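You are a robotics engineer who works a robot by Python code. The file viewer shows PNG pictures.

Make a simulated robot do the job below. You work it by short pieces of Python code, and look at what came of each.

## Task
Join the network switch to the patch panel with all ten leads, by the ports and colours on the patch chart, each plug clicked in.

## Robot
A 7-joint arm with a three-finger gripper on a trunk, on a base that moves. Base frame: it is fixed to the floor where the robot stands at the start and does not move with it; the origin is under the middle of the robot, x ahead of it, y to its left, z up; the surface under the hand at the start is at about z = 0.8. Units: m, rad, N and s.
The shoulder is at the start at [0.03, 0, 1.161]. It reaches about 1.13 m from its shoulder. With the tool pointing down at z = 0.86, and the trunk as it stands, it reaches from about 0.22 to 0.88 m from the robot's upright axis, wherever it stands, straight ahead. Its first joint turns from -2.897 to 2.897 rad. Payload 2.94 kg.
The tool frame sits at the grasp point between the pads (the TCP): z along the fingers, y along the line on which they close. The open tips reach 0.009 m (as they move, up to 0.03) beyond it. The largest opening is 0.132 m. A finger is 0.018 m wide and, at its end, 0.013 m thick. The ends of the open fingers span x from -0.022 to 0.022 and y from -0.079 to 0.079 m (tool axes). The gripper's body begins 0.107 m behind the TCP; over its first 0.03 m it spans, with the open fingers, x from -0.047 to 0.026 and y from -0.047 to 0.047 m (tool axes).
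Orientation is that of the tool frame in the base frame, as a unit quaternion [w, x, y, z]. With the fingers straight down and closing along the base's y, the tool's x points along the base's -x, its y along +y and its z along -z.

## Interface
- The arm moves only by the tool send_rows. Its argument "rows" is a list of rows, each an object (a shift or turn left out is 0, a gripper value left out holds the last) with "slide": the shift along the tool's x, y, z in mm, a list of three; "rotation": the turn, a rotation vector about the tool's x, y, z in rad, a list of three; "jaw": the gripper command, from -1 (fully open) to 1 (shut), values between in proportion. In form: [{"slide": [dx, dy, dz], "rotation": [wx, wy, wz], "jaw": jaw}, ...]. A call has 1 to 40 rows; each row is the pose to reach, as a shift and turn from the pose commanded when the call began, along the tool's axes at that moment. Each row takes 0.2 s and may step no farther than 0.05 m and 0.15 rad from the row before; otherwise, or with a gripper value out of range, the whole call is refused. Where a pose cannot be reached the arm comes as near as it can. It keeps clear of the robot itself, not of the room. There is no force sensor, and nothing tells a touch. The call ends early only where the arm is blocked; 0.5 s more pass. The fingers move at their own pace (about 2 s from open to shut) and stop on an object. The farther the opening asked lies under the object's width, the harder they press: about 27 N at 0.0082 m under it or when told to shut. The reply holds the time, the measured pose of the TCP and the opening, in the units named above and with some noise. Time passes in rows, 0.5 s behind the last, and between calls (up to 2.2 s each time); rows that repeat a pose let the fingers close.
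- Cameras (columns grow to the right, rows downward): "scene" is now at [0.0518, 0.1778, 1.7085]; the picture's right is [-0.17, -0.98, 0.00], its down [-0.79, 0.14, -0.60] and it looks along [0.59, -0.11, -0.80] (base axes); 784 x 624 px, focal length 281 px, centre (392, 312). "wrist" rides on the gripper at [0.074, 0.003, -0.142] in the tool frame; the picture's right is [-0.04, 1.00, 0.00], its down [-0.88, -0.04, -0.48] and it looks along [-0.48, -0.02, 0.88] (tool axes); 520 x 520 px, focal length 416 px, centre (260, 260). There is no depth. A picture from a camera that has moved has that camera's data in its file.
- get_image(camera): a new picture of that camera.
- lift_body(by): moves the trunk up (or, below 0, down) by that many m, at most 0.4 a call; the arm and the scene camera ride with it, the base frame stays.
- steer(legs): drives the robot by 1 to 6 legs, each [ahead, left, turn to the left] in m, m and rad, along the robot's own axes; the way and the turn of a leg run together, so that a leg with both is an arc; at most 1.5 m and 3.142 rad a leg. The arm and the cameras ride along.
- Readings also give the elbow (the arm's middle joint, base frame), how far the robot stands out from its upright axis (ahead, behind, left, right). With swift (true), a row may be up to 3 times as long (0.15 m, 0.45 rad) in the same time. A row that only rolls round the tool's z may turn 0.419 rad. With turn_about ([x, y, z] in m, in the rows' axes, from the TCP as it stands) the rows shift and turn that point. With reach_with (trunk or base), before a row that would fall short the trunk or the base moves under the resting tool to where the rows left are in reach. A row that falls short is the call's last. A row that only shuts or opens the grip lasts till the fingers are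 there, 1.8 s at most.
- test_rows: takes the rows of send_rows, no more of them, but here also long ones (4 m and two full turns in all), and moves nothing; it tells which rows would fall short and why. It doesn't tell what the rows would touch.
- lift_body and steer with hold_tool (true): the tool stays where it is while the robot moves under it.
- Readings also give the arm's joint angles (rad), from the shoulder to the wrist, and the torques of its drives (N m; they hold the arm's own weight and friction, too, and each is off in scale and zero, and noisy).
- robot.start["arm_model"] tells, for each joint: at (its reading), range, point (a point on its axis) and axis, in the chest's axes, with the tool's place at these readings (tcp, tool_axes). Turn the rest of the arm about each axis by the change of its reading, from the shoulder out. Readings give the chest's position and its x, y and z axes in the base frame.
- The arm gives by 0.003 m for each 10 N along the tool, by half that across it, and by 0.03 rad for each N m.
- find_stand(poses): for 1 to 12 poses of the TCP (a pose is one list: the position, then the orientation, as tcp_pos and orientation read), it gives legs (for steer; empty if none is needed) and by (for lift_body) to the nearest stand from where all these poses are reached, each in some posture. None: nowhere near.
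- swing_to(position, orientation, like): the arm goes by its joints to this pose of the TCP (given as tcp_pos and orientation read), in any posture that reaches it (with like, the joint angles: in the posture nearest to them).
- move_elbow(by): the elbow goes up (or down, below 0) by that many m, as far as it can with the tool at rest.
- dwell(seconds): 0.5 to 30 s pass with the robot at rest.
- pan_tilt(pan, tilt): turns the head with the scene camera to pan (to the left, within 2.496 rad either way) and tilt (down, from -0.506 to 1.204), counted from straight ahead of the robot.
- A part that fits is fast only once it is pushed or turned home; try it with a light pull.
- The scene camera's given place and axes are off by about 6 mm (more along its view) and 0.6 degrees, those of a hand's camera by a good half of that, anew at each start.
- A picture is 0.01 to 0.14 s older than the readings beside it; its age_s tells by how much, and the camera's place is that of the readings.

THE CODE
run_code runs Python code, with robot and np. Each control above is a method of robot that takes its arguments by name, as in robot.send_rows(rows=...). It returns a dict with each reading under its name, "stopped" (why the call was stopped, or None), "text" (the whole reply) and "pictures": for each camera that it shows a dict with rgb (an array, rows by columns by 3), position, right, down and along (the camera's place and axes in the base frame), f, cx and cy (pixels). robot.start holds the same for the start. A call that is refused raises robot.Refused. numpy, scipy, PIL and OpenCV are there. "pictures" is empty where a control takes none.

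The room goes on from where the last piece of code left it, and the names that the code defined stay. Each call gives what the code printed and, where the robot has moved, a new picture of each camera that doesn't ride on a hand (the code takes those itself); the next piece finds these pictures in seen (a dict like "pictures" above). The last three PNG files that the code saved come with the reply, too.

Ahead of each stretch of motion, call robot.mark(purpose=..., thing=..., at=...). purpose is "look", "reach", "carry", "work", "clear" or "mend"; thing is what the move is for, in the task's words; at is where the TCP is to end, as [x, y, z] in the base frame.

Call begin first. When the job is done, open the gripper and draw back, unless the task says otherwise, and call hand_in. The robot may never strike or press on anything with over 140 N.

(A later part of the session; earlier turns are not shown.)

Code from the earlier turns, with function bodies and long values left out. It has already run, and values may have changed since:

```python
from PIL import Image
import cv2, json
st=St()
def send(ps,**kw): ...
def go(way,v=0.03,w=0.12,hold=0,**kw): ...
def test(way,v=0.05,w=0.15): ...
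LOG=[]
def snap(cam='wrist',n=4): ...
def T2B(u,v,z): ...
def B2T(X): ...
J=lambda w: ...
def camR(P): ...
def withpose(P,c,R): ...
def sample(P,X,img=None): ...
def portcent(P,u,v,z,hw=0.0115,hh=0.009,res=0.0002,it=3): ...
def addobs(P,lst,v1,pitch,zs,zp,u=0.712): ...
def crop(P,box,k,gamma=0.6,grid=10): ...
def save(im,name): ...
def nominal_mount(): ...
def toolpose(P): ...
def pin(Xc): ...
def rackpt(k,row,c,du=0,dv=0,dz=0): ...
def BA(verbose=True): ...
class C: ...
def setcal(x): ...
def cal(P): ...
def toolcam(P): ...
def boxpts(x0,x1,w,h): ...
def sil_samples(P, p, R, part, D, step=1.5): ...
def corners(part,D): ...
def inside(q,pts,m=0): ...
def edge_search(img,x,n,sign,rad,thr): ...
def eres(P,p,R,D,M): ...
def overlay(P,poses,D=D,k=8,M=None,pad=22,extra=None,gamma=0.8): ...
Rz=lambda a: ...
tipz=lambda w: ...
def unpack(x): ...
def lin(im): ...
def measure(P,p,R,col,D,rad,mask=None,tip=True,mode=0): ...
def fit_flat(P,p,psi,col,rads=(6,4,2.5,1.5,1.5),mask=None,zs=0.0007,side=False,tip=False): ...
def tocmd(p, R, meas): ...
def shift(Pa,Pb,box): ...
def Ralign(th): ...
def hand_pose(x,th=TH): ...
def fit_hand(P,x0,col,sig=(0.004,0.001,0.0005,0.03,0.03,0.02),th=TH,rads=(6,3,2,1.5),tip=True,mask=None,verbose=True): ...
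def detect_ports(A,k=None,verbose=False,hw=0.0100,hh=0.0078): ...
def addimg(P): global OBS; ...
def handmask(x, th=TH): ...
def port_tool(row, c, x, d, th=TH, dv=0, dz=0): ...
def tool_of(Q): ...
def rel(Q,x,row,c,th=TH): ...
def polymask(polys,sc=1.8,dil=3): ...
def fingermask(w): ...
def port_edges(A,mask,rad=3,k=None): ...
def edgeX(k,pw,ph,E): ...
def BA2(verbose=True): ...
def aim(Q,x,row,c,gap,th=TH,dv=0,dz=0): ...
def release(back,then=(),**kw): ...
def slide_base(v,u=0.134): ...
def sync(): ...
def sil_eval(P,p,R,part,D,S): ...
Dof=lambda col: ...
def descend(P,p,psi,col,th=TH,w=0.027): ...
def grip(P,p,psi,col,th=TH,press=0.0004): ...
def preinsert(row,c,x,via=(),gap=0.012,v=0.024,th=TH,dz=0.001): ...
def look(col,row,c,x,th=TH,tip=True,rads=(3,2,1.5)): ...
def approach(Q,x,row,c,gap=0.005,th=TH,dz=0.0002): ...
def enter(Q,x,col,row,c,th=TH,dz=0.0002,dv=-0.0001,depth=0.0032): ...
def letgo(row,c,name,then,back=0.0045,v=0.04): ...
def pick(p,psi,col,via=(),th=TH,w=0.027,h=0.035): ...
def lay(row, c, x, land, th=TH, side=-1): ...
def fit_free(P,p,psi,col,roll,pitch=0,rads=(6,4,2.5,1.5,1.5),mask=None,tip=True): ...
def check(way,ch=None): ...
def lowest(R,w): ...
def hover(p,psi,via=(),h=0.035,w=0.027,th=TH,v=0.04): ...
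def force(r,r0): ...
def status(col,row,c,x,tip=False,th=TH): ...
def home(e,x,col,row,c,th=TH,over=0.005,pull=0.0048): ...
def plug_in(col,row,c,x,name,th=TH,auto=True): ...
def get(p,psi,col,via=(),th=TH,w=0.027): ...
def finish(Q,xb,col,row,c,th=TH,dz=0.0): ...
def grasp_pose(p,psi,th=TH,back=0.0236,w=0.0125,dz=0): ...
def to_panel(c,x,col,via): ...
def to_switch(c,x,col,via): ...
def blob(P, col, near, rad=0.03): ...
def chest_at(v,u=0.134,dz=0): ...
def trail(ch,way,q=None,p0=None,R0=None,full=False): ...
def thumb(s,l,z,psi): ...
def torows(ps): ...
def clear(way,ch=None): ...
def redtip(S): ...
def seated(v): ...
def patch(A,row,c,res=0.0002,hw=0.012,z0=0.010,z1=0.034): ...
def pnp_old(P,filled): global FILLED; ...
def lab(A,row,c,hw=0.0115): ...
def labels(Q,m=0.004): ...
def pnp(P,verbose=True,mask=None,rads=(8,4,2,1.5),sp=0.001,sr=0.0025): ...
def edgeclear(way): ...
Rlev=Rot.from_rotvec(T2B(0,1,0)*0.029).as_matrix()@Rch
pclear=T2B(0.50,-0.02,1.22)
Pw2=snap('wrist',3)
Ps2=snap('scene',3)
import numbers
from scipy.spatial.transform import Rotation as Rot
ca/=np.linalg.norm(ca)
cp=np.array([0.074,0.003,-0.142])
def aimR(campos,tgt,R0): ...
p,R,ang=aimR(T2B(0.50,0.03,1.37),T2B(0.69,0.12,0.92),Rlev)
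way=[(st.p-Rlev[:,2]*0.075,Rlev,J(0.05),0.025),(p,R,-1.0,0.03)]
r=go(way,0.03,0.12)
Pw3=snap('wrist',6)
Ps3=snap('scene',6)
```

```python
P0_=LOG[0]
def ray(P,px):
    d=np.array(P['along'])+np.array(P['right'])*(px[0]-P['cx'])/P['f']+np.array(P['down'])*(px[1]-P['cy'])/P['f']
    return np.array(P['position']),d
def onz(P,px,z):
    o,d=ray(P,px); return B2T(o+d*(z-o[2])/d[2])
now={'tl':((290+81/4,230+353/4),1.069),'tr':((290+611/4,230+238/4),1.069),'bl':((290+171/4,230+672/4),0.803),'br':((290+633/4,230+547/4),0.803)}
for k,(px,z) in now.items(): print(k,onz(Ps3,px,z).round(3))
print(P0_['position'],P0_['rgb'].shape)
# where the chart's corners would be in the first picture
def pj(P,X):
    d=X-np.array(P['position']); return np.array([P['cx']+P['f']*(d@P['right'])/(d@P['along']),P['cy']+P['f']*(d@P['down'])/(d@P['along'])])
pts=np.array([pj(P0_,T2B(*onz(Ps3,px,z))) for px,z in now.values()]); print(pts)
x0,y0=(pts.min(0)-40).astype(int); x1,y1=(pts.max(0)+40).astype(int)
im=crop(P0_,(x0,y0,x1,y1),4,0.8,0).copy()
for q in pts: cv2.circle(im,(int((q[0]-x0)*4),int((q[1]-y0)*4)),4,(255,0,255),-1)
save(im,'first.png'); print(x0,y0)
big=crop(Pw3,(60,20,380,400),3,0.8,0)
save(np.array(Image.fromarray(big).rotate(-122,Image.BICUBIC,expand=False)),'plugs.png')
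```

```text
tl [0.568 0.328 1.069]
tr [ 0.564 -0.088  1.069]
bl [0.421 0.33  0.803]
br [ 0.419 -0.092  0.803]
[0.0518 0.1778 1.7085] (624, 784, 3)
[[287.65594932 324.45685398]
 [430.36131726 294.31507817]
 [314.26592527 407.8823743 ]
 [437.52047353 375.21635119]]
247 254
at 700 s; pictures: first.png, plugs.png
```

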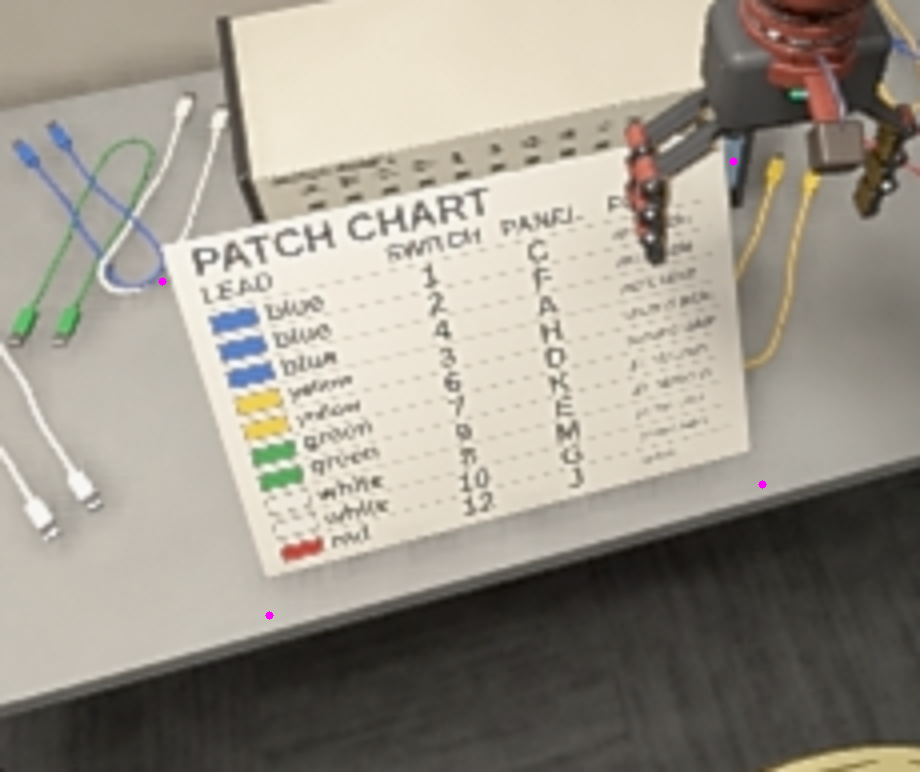

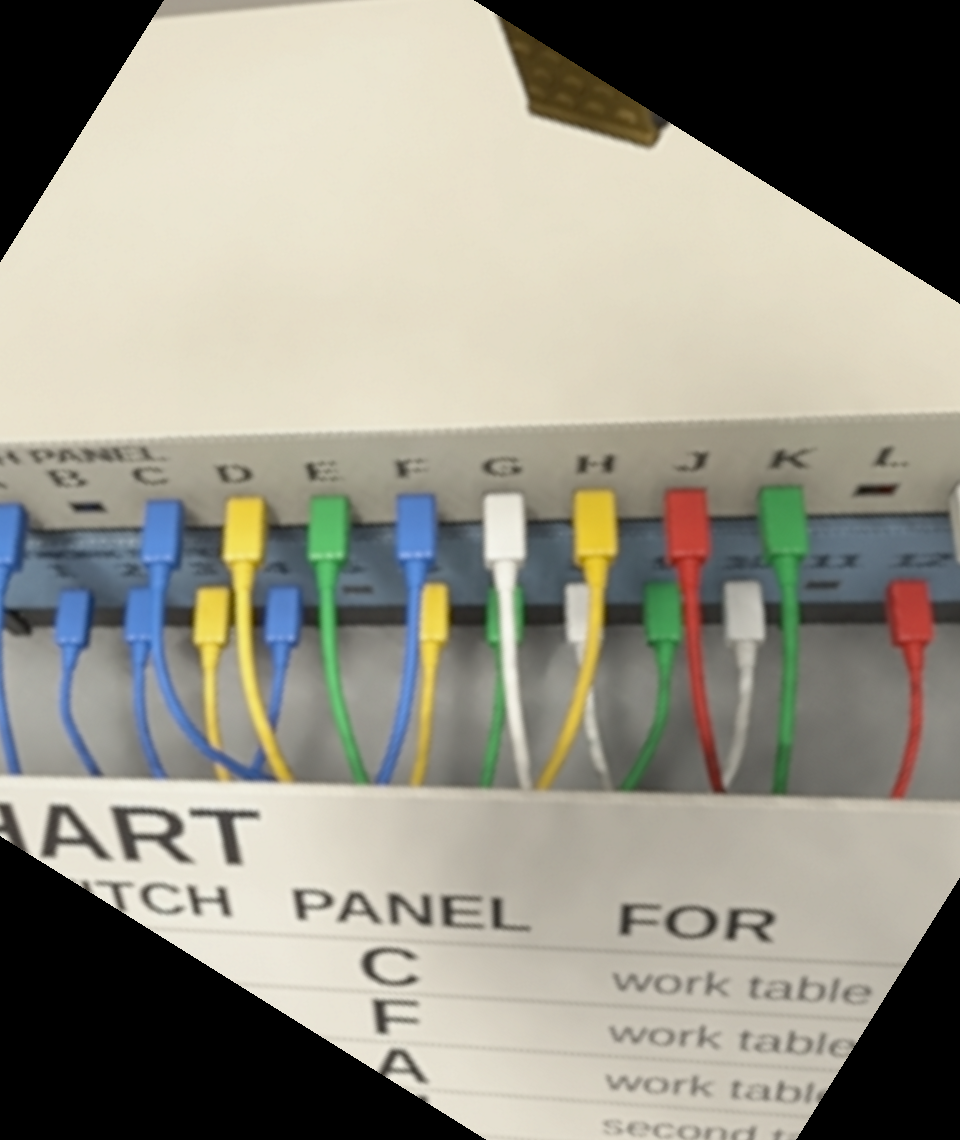

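```python
first={'tl':((247+164/4,254+246/4),1.069),'bl':((247+267/4,254+576/4),0.803),'br':((247+750/4,254+450/4),0.803)}
for k,(px,z) in first.items():
    a=onz(P0_,px,z); b=onz(Ps3,*now[k]); print(k,a.round(3),b.round(3),(b-a).round(3))
for z in (0.98,1.0):
    print('rack',onz(P0_,(247+222/4,254+18/4),z).round(3),onz(Ps3,(290+112/4,230+108/4),z).round(3))
    print('rack',onz(P0_,(247+246/4,254+181/4),z).round(3),onz(Ps3,(290+141/4,230+262/4),z).round(3))
Pw4=snap('wrist',3)
print(np.abs(Pw4['rgb'].astype(int)-Pw3['rgb']).mean())
```

```text
tl [0.599 0.325 1.069] [0.568 0.328 1.069] [-0.031  0.003  0.   ]
bl [0.454 0.328 0.803] [0.421 0.33  0.803] [-0.033  0.002  0.   ]
br [ 0.452 -0.093  0.803] [ 0.419 -0.092  0.803] [-0.034  0.002  0.   ]
rack [0.93  0.278 0.98 ] [0.93  0.277 0.98 ]
rack [0.723 0.277 0.98 ] [0.723 0.278 0.98 ]
rack [0.907 0.275 1.   ] [0.907 0.276 1.   ]
rack [0.705 0.274 1.   ] [0.705 0.277 1.   ]
2.6928821499013806
at 700 s; pictures: none, as the robot has not moved
```

Request:
hand_in()

```text
Handed in.
```

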